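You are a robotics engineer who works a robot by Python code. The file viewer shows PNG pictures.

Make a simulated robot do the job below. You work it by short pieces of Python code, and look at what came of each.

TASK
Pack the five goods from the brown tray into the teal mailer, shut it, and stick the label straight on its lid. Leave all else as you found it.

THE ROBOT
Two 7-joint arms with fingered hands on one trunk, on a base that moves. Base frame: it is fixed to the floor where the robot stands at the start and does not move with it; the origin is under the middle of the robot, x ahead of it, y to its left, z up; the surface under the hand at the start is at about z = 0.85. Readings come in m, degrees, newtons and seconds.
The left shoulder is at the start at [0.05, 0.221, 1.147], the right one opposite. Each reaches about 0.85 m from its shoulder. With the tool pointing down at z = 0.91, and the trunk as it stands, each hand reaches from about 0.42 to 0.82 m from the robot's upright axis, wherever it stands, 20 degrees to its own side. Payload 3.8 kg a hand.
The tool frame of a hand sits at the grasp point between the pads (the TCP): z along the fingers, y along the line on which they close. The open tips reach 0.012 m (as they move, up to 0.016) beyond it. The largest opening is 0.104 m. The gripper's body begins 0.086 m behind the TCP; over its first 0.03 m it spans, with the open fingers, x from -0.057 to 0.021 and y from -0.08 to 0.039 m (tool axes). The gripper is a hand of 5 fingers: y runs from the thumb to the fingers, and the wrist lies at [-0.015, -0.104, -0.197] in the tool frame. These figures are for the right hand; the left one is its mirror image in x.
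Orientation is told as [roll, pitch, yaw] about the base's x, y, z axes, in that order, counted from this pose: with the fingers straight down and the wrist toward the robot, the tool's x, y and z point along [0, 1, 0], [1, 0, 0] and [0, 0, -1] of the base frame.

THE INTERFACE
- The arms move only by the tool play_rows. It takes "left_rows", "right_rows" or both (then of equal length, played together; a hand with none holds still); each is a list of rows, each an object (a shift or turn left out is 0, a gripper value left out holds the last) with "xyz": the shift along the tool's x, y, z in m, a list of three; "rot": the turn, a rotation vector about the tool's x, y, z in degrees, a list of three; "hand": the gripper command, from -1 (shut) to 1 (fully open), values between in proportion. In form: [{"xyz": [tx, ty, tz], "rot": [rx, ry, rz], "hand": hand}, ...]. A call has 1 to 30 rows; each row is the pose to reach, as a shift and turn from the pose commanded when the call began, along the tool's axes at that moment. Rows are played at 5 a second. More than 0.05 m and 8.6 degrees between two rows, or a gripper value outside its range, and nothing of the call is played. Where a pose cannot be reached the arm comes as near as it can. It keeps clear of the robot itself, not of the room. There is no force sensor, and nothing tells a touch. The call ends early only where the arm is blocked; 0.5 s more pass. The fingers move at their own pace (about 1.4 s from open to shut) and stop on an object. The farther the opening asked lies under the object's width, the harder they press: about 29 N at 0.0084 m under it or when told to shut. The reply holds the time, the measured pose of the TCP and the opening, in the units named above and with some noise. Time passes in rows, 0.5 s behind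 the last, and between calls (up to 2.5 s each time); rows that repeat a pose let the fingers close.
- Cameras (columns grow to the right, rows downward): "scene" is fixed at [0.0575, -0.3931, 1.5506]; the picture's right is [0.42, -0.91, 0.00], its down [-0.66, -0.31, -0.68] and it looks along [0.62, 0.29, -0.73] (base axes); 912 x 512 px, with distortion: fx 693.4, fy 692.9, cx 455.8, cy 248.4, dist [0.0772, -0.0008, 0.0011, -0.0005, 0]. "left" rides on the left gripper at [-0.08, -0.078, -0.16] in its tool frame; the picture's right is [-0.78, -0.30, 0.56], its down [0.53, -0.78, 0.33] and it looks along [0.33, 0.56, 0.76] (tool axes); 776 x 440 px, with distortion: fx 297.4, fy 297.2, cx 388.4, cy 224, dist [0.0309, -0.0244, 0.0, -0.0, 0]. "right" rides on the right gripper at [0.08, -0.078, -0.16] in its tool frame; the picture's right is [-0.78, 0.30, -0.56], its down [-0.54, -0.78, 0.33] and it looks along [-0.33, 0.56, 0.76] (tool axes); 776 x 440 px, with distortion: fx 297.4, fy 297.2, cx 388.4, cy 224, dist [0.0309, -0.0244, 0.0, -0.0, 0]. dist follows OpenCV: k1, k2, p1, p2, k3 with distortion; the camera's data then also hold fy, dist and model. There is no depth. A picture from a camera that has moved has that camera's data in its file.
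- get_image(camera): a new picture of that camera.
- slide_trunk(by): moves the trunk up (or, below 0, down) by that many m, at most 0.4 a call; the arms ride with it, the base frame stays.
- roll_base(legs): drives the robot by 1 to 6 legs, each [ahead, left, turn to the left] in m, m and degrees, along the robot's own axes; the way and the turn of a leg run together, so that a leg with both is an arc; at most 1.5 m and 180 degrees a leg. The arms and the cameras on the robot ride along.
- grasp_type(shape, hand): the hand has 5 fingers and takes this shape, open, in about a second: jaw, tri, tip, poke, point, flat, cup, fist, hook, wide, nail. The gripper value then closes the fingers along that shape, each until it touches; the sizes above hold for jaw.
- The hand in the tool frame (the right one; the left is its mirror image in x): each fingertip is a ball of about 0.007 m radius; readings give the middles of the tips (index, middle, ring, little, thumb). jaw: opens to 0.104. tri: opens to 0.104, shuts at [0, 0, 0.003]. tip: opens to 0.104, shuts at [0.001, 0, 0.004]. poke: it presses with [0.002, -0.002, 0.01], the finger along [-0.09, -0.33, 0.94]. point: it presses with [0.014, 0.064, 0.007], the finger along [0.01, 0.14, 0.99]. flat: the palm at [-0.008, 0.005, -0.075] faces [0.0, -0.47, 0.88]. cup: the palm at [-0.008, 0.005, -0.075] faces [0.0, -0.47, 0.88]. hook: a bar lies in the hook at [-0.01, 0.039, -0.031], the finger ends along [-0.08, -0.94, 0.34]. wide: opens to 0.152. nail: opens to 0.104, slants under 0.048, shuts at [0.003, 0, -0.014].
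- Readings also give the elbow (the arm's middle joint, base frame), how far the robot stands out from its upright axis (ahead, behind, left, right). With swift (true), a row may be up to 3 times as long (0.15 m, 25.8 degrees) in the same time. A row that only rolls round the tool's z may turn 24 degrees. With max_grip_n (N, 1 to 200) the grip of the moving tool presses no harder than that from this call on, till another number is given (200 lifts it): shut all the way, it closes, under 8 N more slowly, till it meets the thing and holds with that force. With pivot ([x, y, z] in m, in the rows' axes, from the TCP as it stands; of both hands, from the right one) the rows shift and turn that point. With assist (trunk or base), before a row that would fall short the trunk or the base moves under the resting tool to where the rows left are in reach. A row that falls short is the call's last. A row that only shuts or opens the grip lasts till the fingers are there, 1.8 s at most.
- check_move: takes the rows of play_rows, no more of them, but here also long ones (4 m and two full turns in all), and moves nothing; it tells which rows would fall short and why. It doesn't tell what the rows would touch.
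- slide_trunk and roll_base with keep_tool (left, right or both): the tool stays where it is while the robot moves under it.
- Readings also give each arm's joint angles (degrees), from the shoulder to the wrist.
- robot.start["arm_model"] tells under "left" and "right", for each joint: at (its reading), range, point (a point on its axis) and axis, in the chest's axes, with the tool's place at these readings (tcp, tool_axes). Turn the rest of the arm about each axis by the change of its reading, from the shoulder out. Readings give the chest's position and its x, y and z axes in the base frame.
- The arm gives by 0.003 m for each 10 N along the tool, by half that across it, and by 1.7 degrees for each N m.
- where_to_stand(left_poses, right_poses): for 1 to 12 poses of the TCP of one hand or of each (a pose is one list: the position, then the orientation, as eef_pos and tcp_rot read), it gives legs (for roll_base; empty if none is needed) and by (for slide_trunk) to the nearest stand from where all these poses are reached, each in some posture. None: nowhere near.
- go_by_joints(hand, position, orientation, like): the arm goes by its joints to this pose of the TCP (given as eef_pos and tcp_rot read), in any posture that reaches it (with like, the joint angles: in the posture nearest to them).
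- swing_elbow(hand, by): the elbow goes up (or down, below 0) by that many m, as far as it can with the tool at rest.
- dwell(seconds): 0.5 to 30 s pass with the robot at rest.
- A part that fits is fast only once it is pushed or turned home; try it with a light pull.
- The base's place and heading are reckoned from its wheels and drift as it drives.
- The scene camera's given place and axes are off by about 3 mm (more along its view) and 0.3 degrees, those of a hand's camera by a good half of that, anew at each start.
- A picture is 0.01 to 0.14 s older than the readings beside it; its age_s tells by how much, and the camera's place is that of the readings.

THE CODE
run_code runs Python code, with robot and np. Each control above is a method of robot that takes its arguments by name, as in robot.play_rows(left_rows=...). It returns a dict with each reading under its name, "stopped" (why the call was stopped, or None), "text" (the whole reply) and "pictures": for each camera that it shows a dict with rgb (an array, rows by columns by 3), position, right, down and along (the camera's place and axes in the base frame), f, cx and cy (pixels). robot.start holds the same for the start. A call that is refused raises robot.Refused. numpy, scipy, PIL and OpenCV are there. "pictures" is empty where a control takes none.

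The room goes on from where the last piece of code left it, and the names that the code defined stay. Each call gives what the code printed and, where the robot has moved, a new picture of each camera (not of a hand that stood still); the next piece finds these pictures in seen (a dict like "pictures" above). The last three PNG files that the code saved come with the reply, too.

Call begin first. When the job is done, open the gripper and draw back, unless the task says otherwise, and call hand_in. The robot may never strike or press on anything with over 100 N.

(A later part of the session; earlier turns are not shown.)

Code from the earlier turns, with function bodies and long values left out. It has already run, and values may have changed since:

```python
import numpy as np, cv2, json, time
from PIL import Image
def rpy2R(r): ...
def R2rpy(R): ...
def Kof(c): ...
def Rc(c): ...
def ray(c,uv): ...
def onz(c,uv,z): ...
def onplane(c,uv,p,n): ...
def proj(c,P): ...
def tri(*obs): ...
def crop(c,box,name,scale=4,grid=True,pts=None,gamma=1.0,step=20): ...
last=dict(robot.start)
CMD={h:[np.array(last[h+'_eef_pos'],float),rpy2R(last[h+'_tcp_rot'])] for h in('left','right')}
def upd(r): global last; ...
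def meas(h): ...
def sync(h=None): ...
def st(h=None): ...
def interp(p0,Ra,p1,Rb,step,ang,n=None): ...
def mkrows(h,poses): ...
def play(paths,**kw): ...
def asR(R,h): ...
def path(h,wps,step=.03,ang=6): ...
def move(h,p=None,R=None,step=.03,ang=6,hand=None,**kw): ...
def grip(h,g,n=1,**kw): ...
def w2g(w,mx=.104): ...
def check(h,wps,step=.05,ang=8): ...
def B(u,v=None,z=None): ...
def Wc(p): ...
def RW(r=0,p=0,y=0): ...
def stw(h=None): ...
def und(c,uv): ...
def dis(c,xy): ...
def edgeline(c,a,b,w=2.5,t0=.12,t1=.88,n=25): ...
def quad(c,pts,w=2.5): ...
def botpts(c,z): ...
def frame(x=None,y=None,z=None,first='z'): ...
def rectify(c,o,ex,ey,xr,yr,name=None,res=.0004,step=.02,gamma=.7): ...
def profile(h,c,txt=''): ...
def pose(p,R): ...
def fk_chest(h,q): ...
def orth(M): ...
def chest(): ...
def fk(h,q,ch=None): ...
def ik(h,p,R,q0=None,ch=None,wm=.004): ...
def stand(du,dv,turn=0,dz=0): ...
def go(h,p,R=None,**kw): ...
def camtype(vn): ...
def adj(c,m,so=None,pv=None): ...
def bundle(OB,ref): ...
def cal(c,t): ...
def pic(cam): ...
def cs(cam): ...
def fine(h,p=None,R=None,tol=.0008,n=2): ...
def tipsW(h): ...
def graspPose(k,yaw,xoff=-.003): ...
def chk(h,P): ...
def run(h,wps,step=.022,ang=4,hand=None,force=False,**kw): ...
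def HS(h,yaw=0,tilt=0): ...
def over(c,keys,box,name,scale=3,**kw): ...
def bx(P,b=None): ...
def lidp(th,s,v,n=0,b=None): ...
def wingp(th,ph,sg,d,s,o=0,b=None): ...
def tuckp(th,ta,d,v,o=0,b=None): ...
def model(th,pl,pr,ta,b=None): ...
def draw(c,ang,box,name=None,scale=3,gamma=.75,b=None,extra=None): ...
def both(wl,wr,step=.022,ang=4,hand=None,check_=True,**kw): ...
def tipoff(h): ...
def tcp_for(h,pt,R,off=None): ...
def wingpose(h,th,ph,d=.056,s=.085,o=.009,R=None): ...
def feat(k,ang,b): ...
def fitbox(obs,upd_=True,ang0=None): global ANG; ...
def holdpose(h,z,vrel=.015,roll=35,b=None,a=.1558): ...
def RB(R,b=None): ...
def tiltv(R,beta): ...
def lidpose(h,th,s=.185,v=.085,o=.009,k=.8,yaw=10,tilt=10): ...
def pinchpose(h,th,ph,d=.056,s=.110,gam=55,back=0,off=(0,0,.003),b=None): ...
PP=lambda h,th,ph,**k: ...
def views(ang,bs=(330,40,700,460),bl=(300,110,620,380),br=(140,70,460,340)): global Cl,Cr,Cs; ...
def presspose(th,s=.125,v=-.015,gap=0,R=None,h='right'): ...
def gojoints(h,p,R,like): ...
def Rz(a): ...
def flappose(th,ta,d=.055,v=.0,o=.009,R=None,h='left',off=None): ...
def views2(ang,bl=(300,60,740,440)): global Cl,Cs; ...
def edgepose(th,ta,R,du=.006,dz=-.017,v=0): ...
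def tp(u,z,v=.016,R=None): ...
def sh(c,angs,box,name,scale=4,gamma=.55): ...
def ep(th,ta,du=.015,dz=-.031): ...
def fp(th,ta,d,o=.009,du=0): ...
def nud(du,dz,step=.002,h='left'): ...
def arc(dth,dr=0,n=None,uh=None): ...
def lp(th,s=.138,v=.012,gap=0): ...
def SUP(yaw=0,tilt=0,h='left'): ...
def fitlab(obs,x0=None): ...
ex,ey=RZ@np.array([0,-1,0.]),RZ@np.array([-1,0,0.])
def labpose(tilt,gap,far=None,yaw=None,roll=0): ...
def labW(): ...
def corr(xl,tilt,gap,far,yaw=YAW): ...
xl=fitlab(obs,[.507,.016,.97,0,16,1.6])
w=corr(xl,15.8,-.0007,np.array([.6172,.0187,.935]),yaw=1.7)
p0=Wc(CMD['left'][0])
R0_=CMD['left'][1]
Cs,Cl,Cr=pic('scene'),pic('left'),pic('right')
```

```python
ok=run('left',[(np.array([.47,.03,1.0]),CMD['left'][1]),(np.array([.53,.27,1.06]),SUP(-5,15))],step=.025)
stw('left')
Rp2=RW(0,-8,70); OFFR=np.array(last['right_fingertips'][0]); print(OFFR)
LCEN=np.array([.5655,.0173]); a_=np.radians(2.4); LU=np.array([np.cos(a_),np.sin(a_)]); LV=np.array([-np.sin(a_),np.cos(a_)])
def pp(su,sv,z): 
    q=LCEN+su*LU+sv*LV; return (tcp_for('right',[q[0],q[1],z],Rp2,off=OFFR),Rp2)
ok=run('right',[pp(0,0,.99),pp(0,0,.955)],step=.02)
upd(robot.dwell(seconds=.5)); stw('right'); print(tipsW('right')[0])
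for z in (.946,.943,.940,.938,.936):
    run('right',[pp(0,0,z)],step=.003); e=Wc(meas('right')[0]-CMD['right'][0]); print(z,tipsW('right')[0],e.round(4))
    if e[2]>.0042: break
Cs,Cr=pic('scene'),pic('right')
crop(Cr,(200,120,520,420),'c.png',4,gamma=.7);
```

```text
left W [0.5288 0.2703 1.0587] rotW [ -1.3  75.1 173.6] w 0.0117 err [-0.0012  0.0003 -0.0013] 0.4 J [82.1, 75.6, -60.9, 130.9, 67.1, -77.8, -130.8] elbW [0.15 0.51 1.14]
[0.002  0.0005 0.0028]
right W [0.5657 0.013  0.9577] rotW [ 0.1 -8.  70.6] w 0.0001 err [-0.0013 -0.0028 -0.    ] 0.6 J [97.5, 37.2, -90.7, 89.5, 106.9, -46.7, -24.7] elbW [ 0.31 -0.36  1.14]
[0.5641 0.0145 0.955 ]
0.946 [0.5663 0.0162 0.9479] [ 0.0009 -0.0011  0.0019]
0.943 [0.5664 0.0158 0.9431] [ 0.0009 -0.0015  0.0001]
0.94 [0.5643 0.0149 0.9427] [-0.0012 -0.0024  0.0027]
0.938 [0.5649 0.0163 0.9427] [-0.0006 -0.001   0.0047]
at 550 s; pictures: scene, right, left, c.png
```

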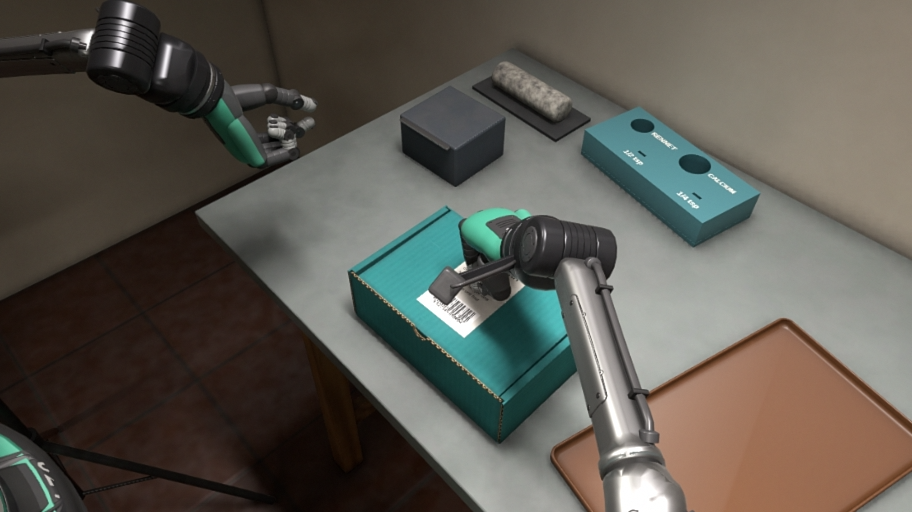

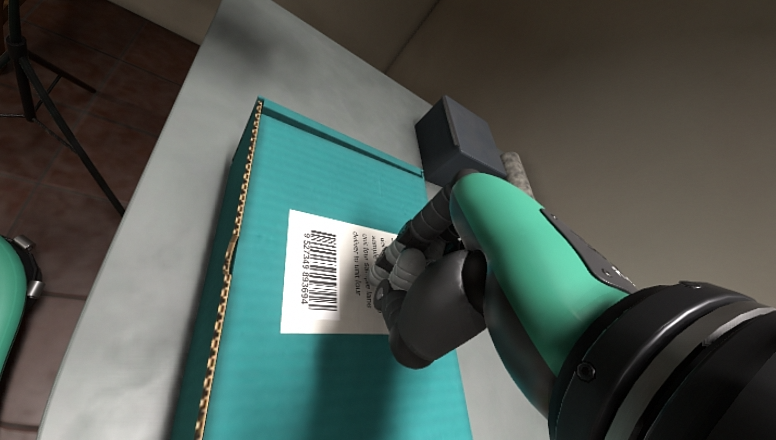

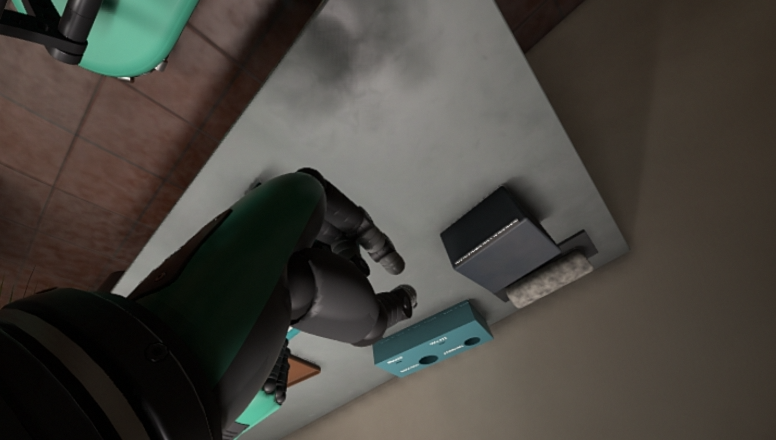

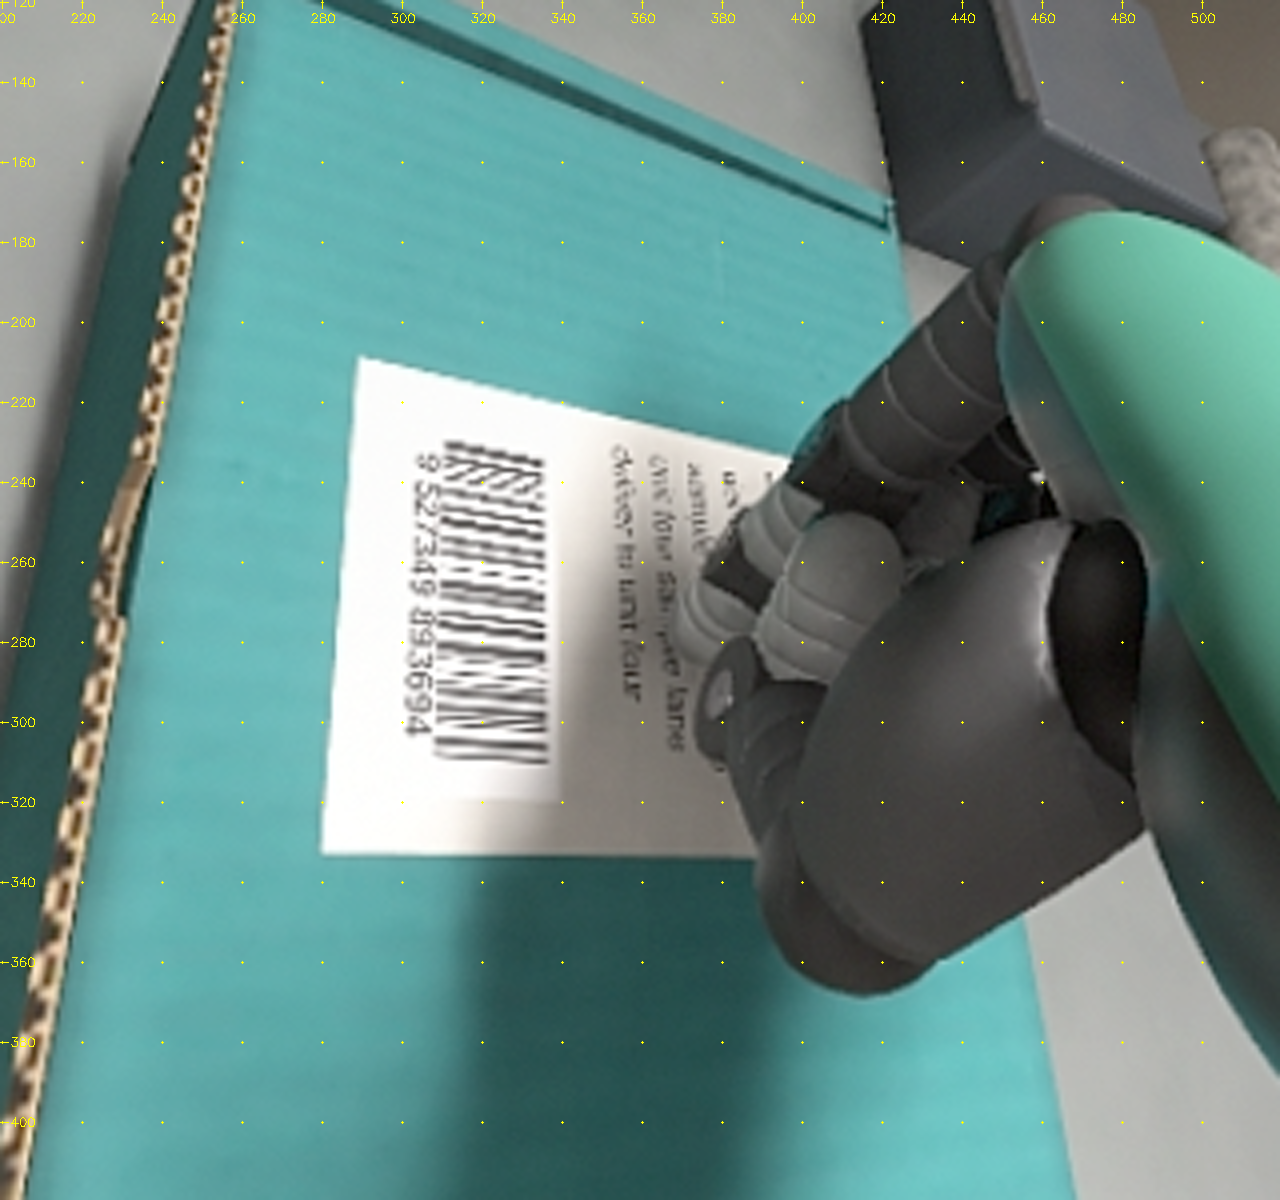

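```python
upd(robot.dwell(seconds=1))
run('right',[pp(0,0,.952)],step=.007)
pts=[(.046,0),(.046,.028),(.016,.028),(-.016,.028),(-.046,.028),(-.046,0),(-.046,-.028),(-.016,-.028),(.016,-.028),(.046,-.028),(.023,0),(-.023,0)]
for su,sv in pts:
    zc=.9428+su*.018
    ok=run('right',[pp(su,sv,.952),pp(su,sv,.9515),pp(su,sv,zc+.003),pp(su,sv,zc-.001),pp(su,sv,zc-.004),pp(su,sv,zc-.004),pp(su,sv,zc-.004)],step=.016)
    e=Wc(meas('right')[0]-CMD['right'][0]); print(su,sv,ok,tipsW('right')[0],e.round(4))
    run('right',[pp(su,sv,.952)],step=.007)
    if not ok: break
run('right',[pp(-.02,-.03,.99),(np.array([.56,-.13,1.03]),RW(0,0,70))],step=.02)
Cs,Cr=pic('scene'),pic('right')
rectify(Cs,B([.56,.018,.9345]),ex,ey,(-.14,.14),(-.1,.1),'a.png',res=.00022); rectify(Cr,B([.56,.018,.9345]),ex,ey,(-.14,.14),(-.1,.1),'c.png',res=.00022);
```

```text
0.046 0 True [0.607  0.0162 0.943 ] [-0.0025 -0.0009  0.0029]
0.046 0.028 True [0.6107 0.0445 0.9424] [ 0.0005 -0.0016  0.0029]
0.016 0.028 True [0.5784 0.0429 0.9408] [-0.0011 -0.0017  0.0022]
-0.016 0.028 True [0.5465 0.0444 0.9397] [-0.0019 -0.0001  0.0016]
-0.046 0.028 True [0.5181 0.0415 0.9393] [-0.0003 -0.0018  0.0017]
-0.046 0 True [0.5189 0.0119 0.9394] [-0.0003 -0.0026  0.0021]
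-0.046 -0.028 True [ 0.5192 -0.0148  0.9394] [-0.0002 -0.0019  0.0017]
-0.016 -0.028 True [ 0.5492 -0.0105  0.9416] [-0.0009  0.0005  0.0039]
0.016 -0.028 True [ 0.5839 -0.0108  0.9427] [ 0.001  -0.0008  0.0031]
0.046 -0.028 True [ 0.6113 -0.0104  0.9435] [-0.001  -0.0016  0.0037]
0.023 0 True [0.588  0.0168 0.9423] [-0.0003 -0.0017  0.0029]
-0.023 0 True [0.5417 0.0128 0.9404] [-0.0003 -0.0028  0.0018]
at 589 s; pictures: scene, right, a.png, c.png
```

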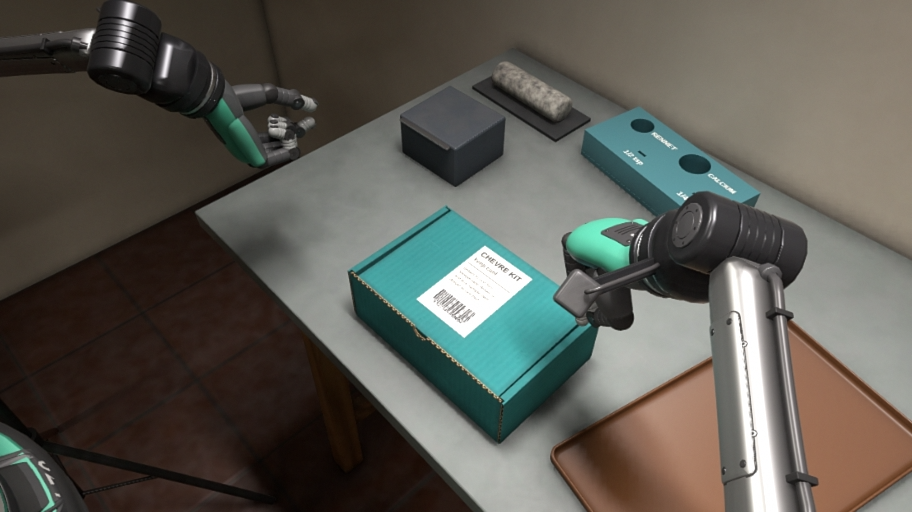

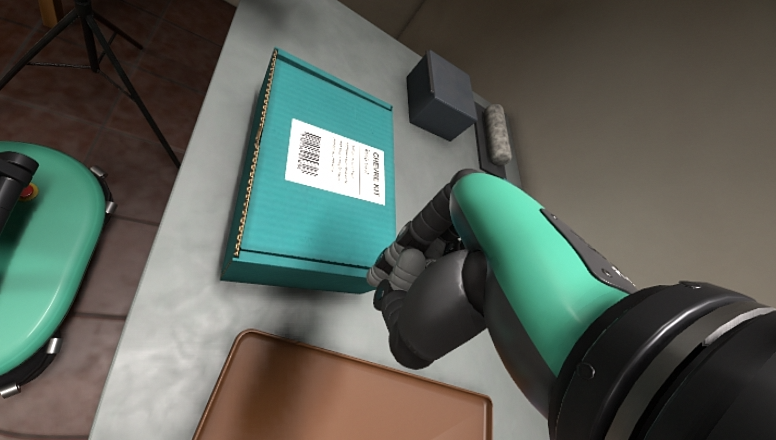

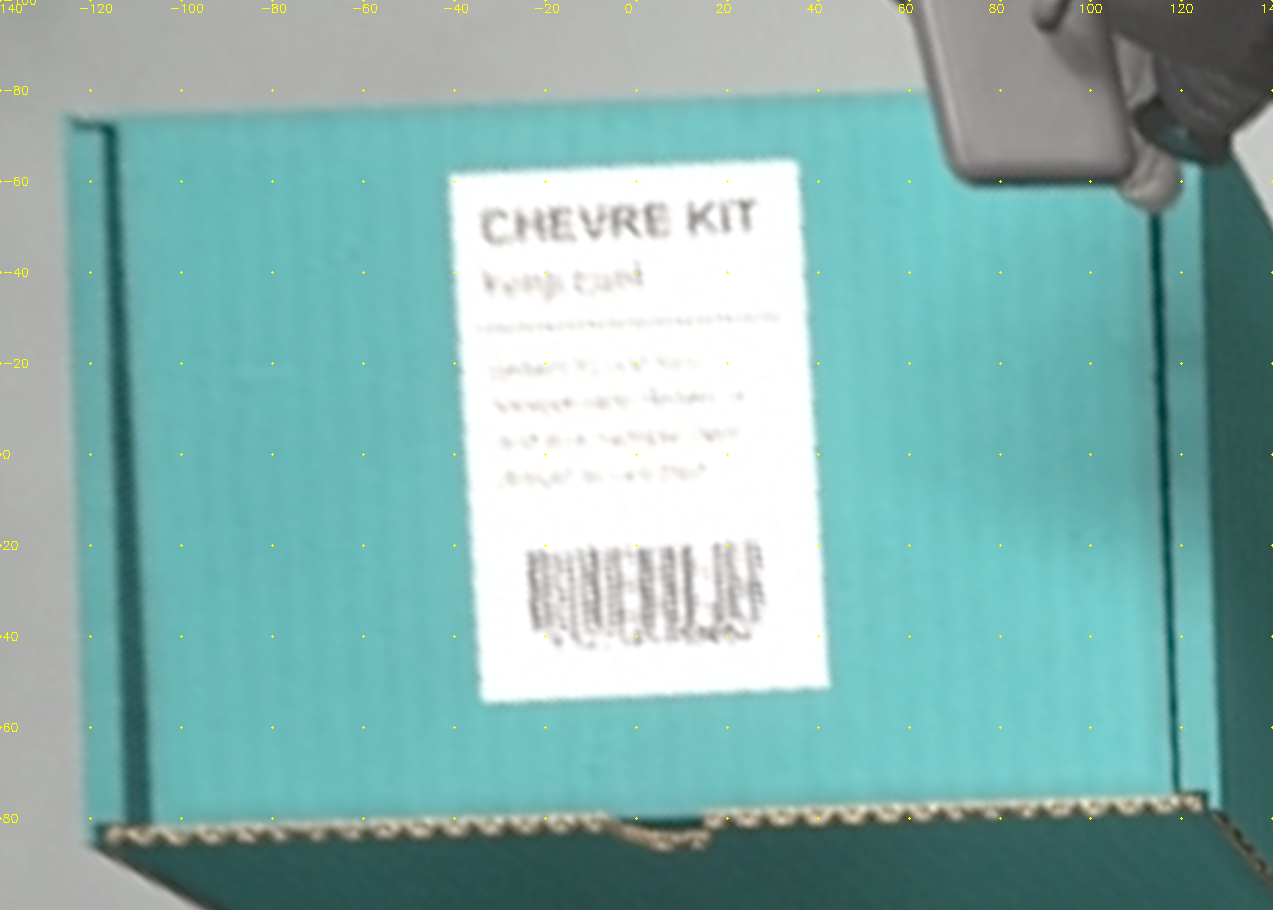

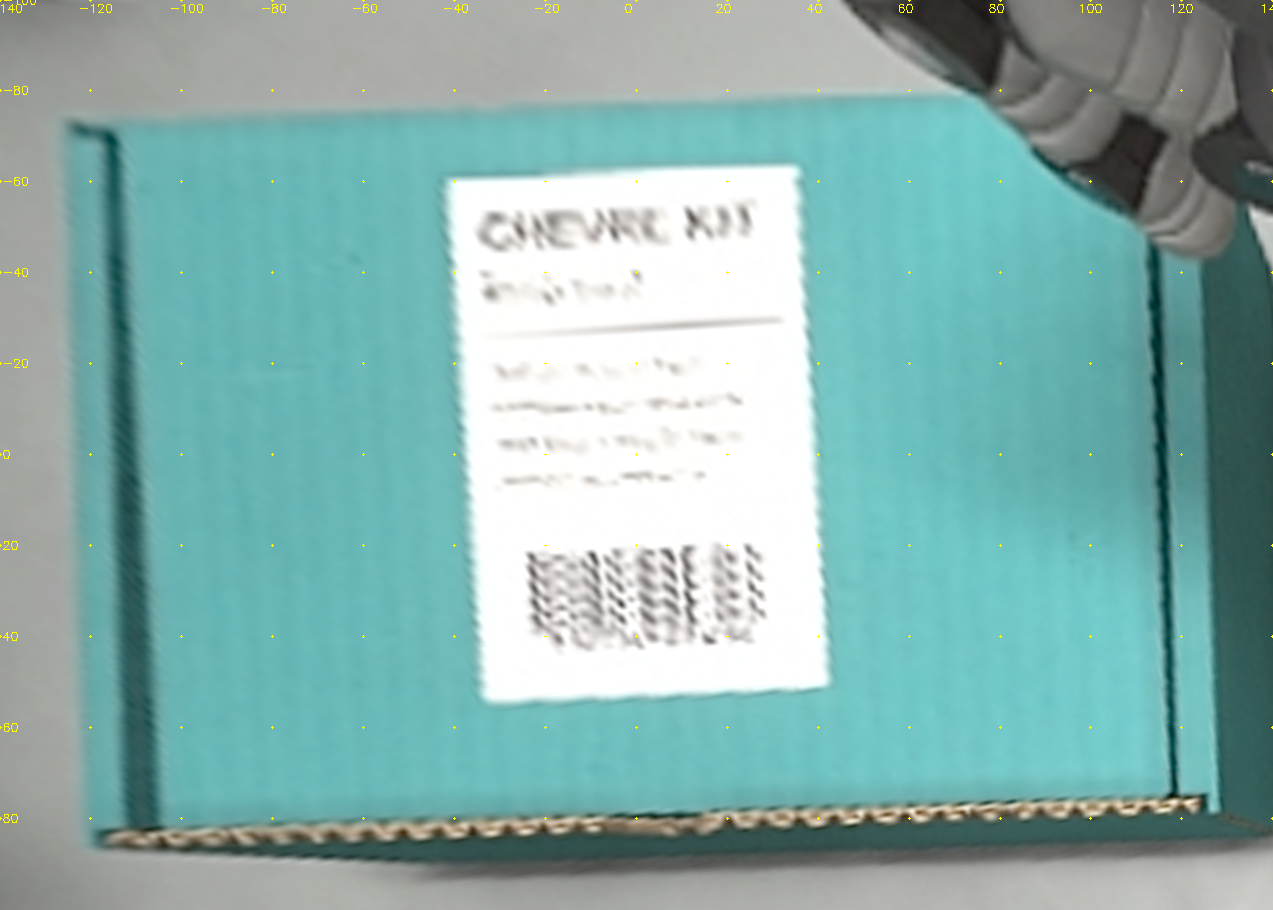

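```python
ok=run('right',[pp(-.016,-.028,.99),pp(-.016,-.028,.952)],step=.025)
for su,sv in [(-.046,-.028),(-.046,0),(-.046,.03),(-.016,.03),(.016,.03),(-.023,0)]:
    zc=.9412+su*.03
    ok=run('right',[pp(su,sv,.951),pp(su,sv,zc+.003),pp(su,sv,zc-.002),pp(su,sv,zc-.0048),pp(su,sv,zc-.0048),pp(su,sv,zc-.0048)],step=.016)
    e=Wc(meas('right')[0]-CMD['right'][0]); print(su,sv,ok,tipsW('right')[0],e.round(4))
    run('right',[pp(su,sv,.951)],step=.008)
    if not ok: break
# short rub
run('right',[pp(0,0,.951),pp(0,0,.943),pp(0,0,.9398)],step=.01)
print(tipsW('right')[0],Wc(meas('right')[0]-CMD['right'][0]).round(4))
run('right',[pp(-.008,0,.9396)],step=.002)
print(tipsW('right')[0],Wc(meas('right')[0]-CMD['right'][0]).round(4))
run('right',[pp(-.008,0,.955)],step=.005)
run('right',[pp(-.01,-.03,.99),(np.array([.55,-.17,1.03]),RW(0,0,70))],step=.025)
Cs,Cr=pic('scene'),pic('right')
rectify(Cs,B([.56,.018,.9345]),ex,ey,(-.14,.14),(-.1,.1),'a.png',res=.00022);
```

```text
-0.046 -0.028 True [ 0.5192 -0.0146  0.9402] [-0.0004 -0.0007  0.0053]
-0.046 0 True [0.5185 0.0131 0.9391] [ 0.0003 -0.0009  0.005 ]
-0.046 0.03 True [0.5181 0.0426 0.9389] [-0.0003 -0.0009  0.0044]
-0.016 0.03 True [0.5477 0.0428 0.9419] [ 0.0008 -0.001   0.0052]
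0.016 0.03 True [0.579  0.0466 0.9422] [-0.0017 -0.0008  0.0054]
-0.023 0 True [0.5437 0.0143 0.9391] [ 0.0019 -0.0009  0.0041]
[0.5618 0.0138 0.9415] [-0.0014 -0.0008  0.0018]
[0.559  0.0163 0.9419] [ 0.0004 -0.0026  0.0023]
at 613 s; pictures: scene, right, a.png
```

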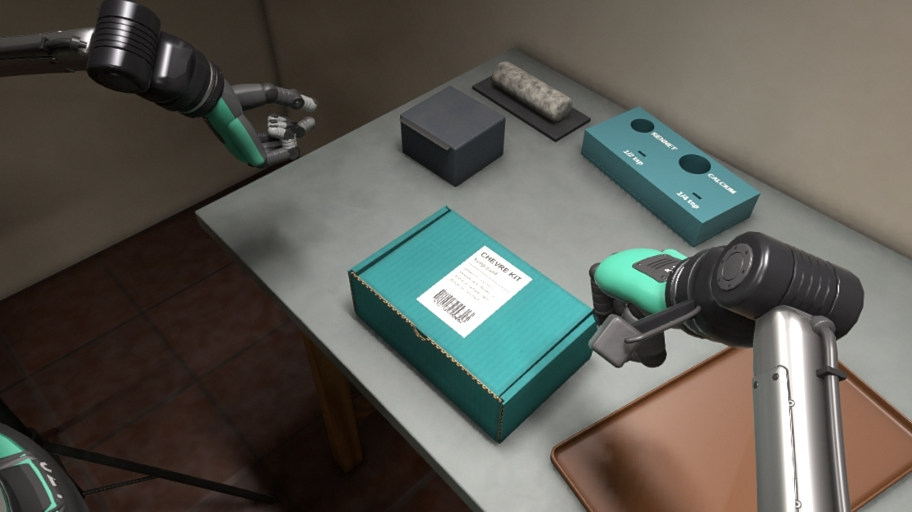

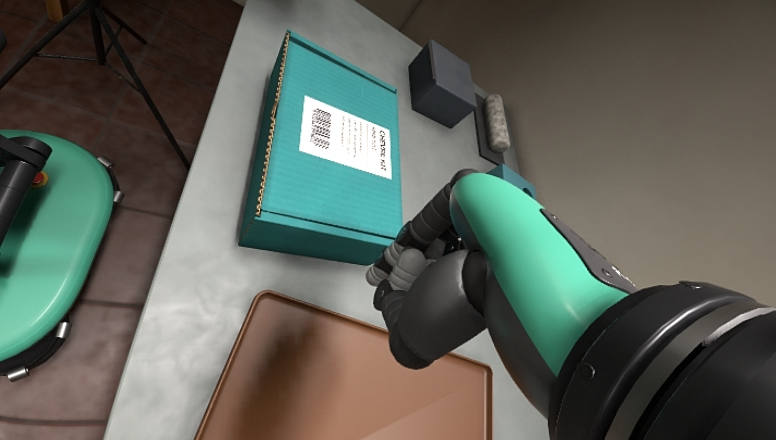

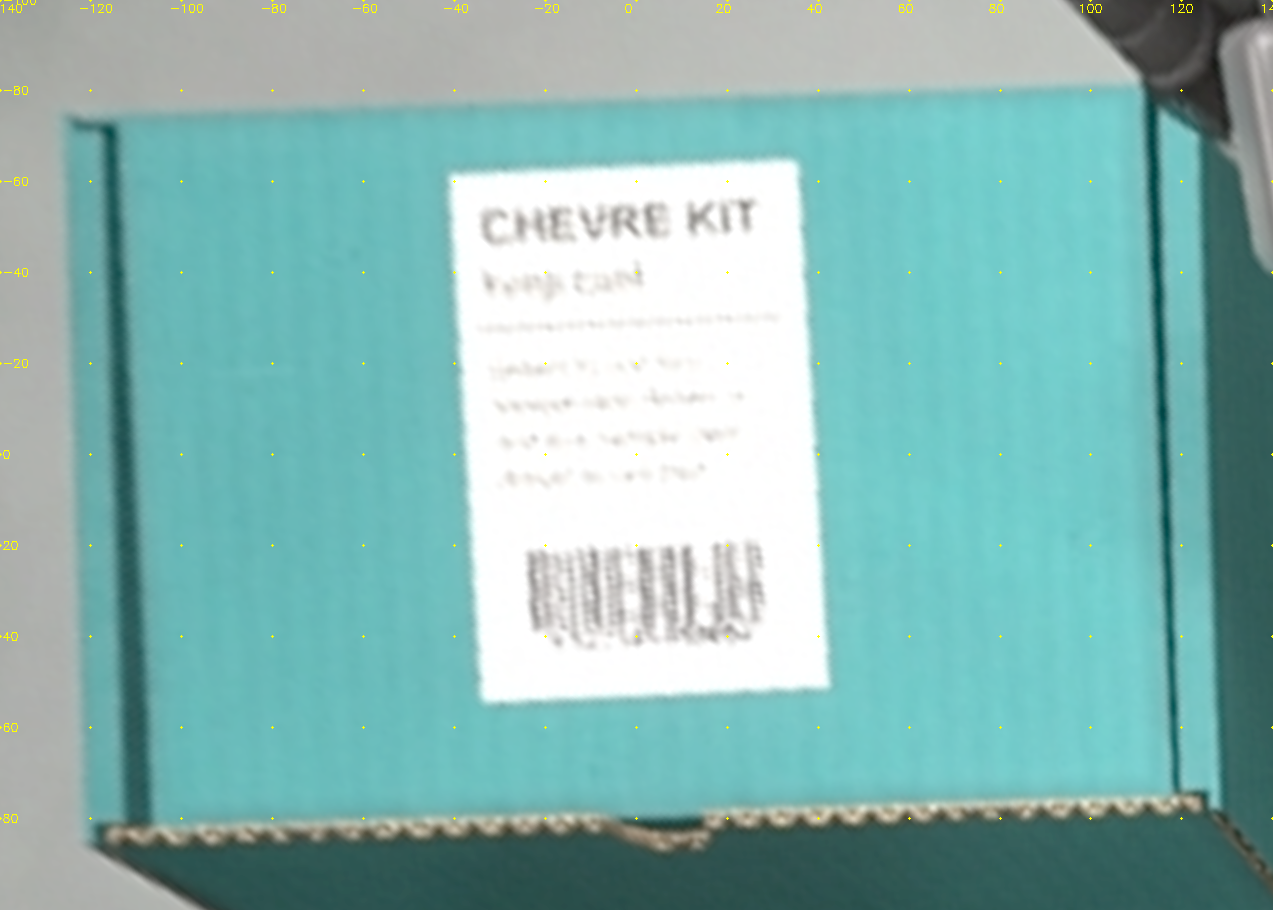

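```python
ok=run('right',[(np.array([.50,-.30,1.10]),RW(0,0,50))],step=.03)
upd(robot.grasp_type(shape='jaw',hand='right')); upd(robot.grasp_type(shape='jaw',hand='left'))
grip('right',1,2); grip('left',1,2)
ok=run('left',[(np.array([.53,.34,1.09]),SUP(-10,15))],step=.03)
upd(robot.dwell(seconds=20)); stw()
Cs,Cr,Cl=pic('scene'),pic('right'),pic('left')
s0=robot.start['pictures']['scene']['rgb']
Image.fromarray(np.vstack([s0,Cs['rgb']])).resize((1368,1536),Image.BICUBIC).save('a.png')
crop(Cs,(330,190,620,450),'b.png',5,gamma=.75,grid=False)
q=quad(Cs,[(483.5,245.5),(532,279),(464,338),(416.5,298)]); P=np.array([Wc(onz(Cs,u,z)) for u,z in zip(q,[.935,.935,.933,.933])]); print(P.round(4))
ang=lambda a,b:np.degrees(np.arctan2(*(b-a)[[1,0]]))
print('label long edges',ang(P[3],P[0]).round(2),ang(P[2],P[1]).round(2),'short',(ang(P[1],P[0])-90).round(2),(ang(P[2],P[3])-90).round(2))
q=quad(Cs,[(446,205),(601,315),(502,404),(348,270)]); Q=np.array([Wc(onz(Cs,u,.935)) for u in q]); print(Q.round(4))
print('box sides',ang(Q[3],Q[0]).round(2),ang(Q[2],Q[1]).round(2),'back/front',(ang(Q[1],Q[0])-90).round(2),(ang(Q[2],Q[3])-90).round(2))
```

```text
left W [0.5291 0.3392 1.0871] rotW [ -1.3  75.1 168.4] w 0.0971 err [-0.0009 -0.0008 -0.0029] 0.5 J [85.2, 87.2, -59.9, 124.9, 81.4, -70.8, -151.3] elbW [0.1  0.53 1.15]
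right W [ 0.5033 -0.3039  1.0995] rotW [ 0.3 -0.2 50.3] w 0.0967 err [ 0.0033 -0.0039 -0.0005] 0.5 J [113.0, 77.1, -83.1, 97.9, 113.4, -77.4, -26.2] elbW [ 0.16 -0.48  1.18]
[[ 0.6213  0.059   0.935 ]
 [ 0.6247 -0.0177  0.935 ]
 [ 0.5096 -0.0235  0.933 ]
 [ 0.5063  0.0531  0.933 ]]
label long edges 2.98 2.87 short 2.55 2.47
[[ 0.6342  0.1439  0.935 ]
 [ 0.6416 -0.1053  0.935 ]
 [ 0.4835 -0.1102  0.935 ]
 [ 0.4745  0.1388  0.935 ]]
box sides 1.83 1.79 back/front 1.72 2.07
at 638 s; pictures: scene, right, left, a.png, b.png
```

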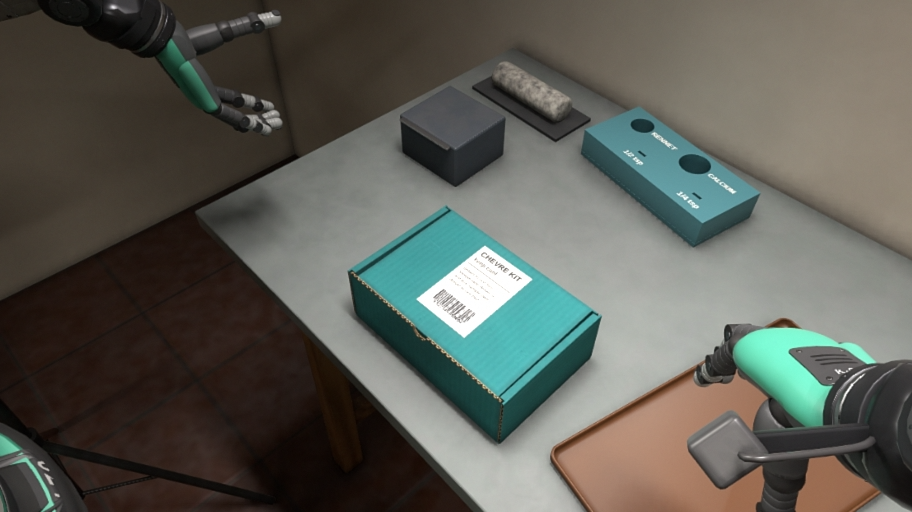

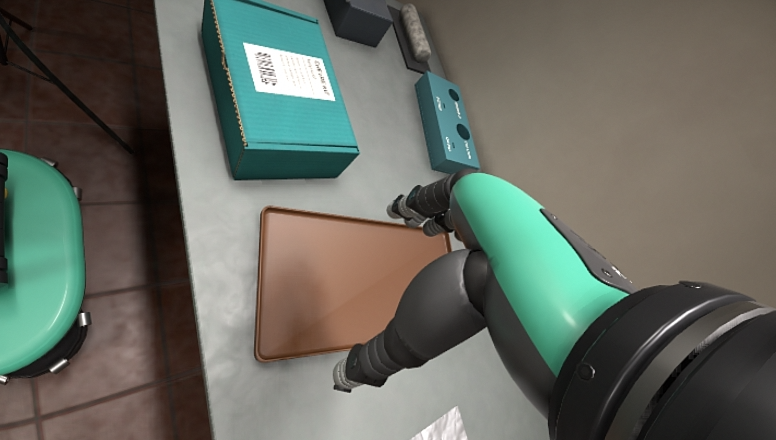

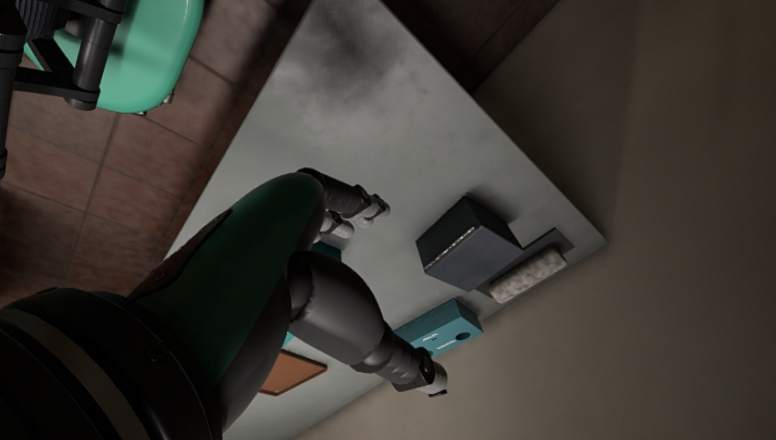

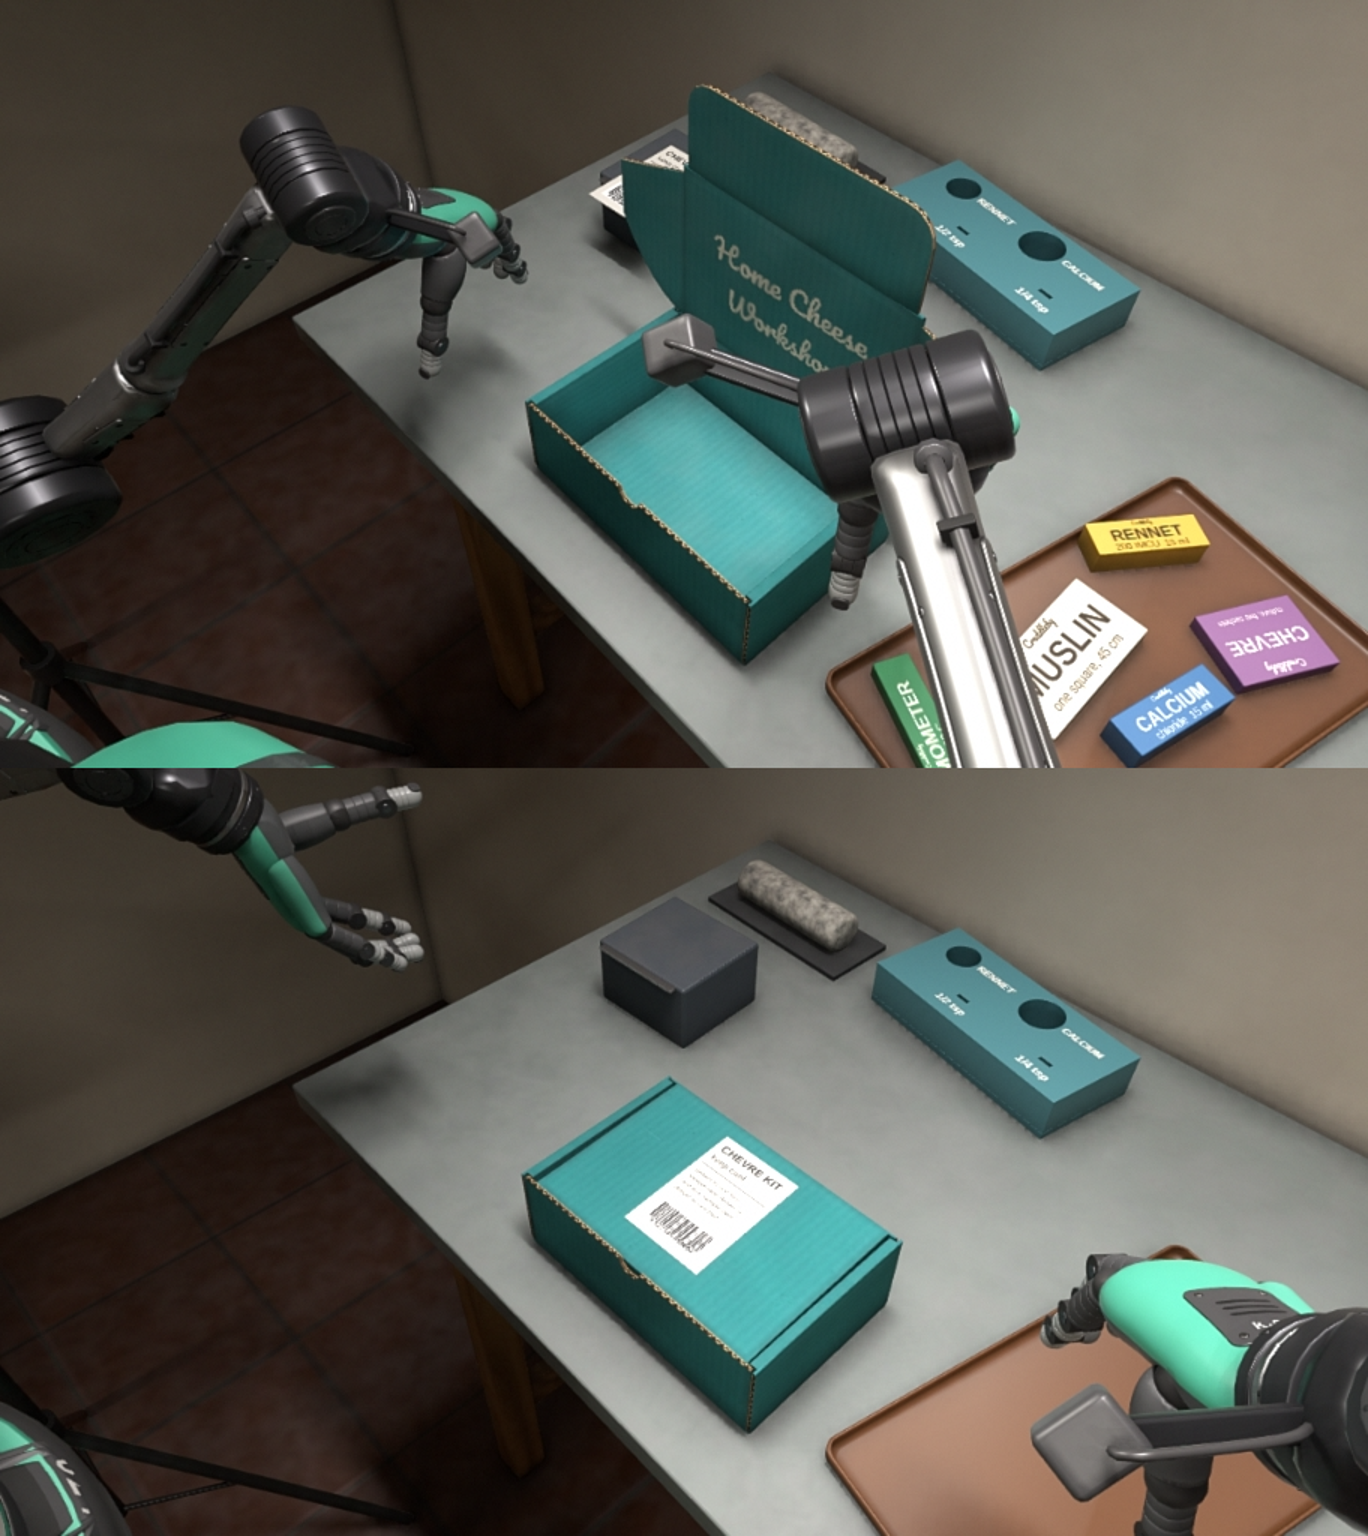

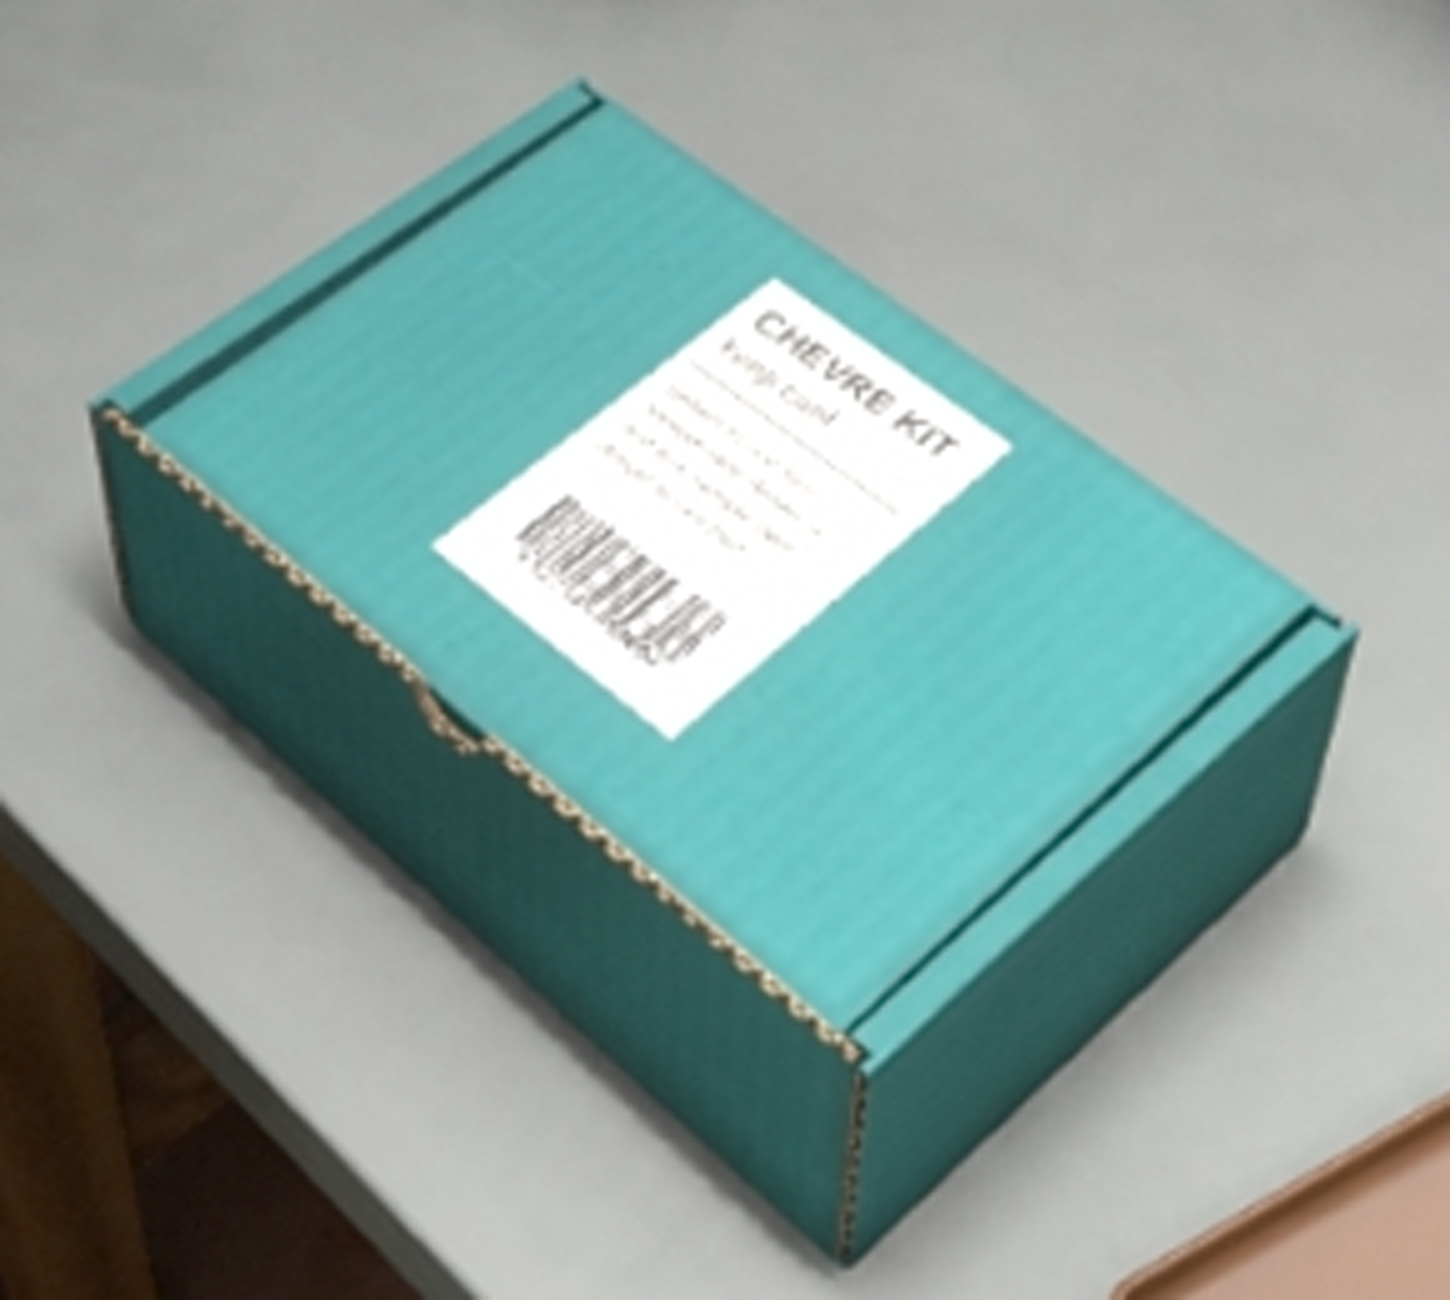

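Request:
hand_in()

```text
Handed in.
```

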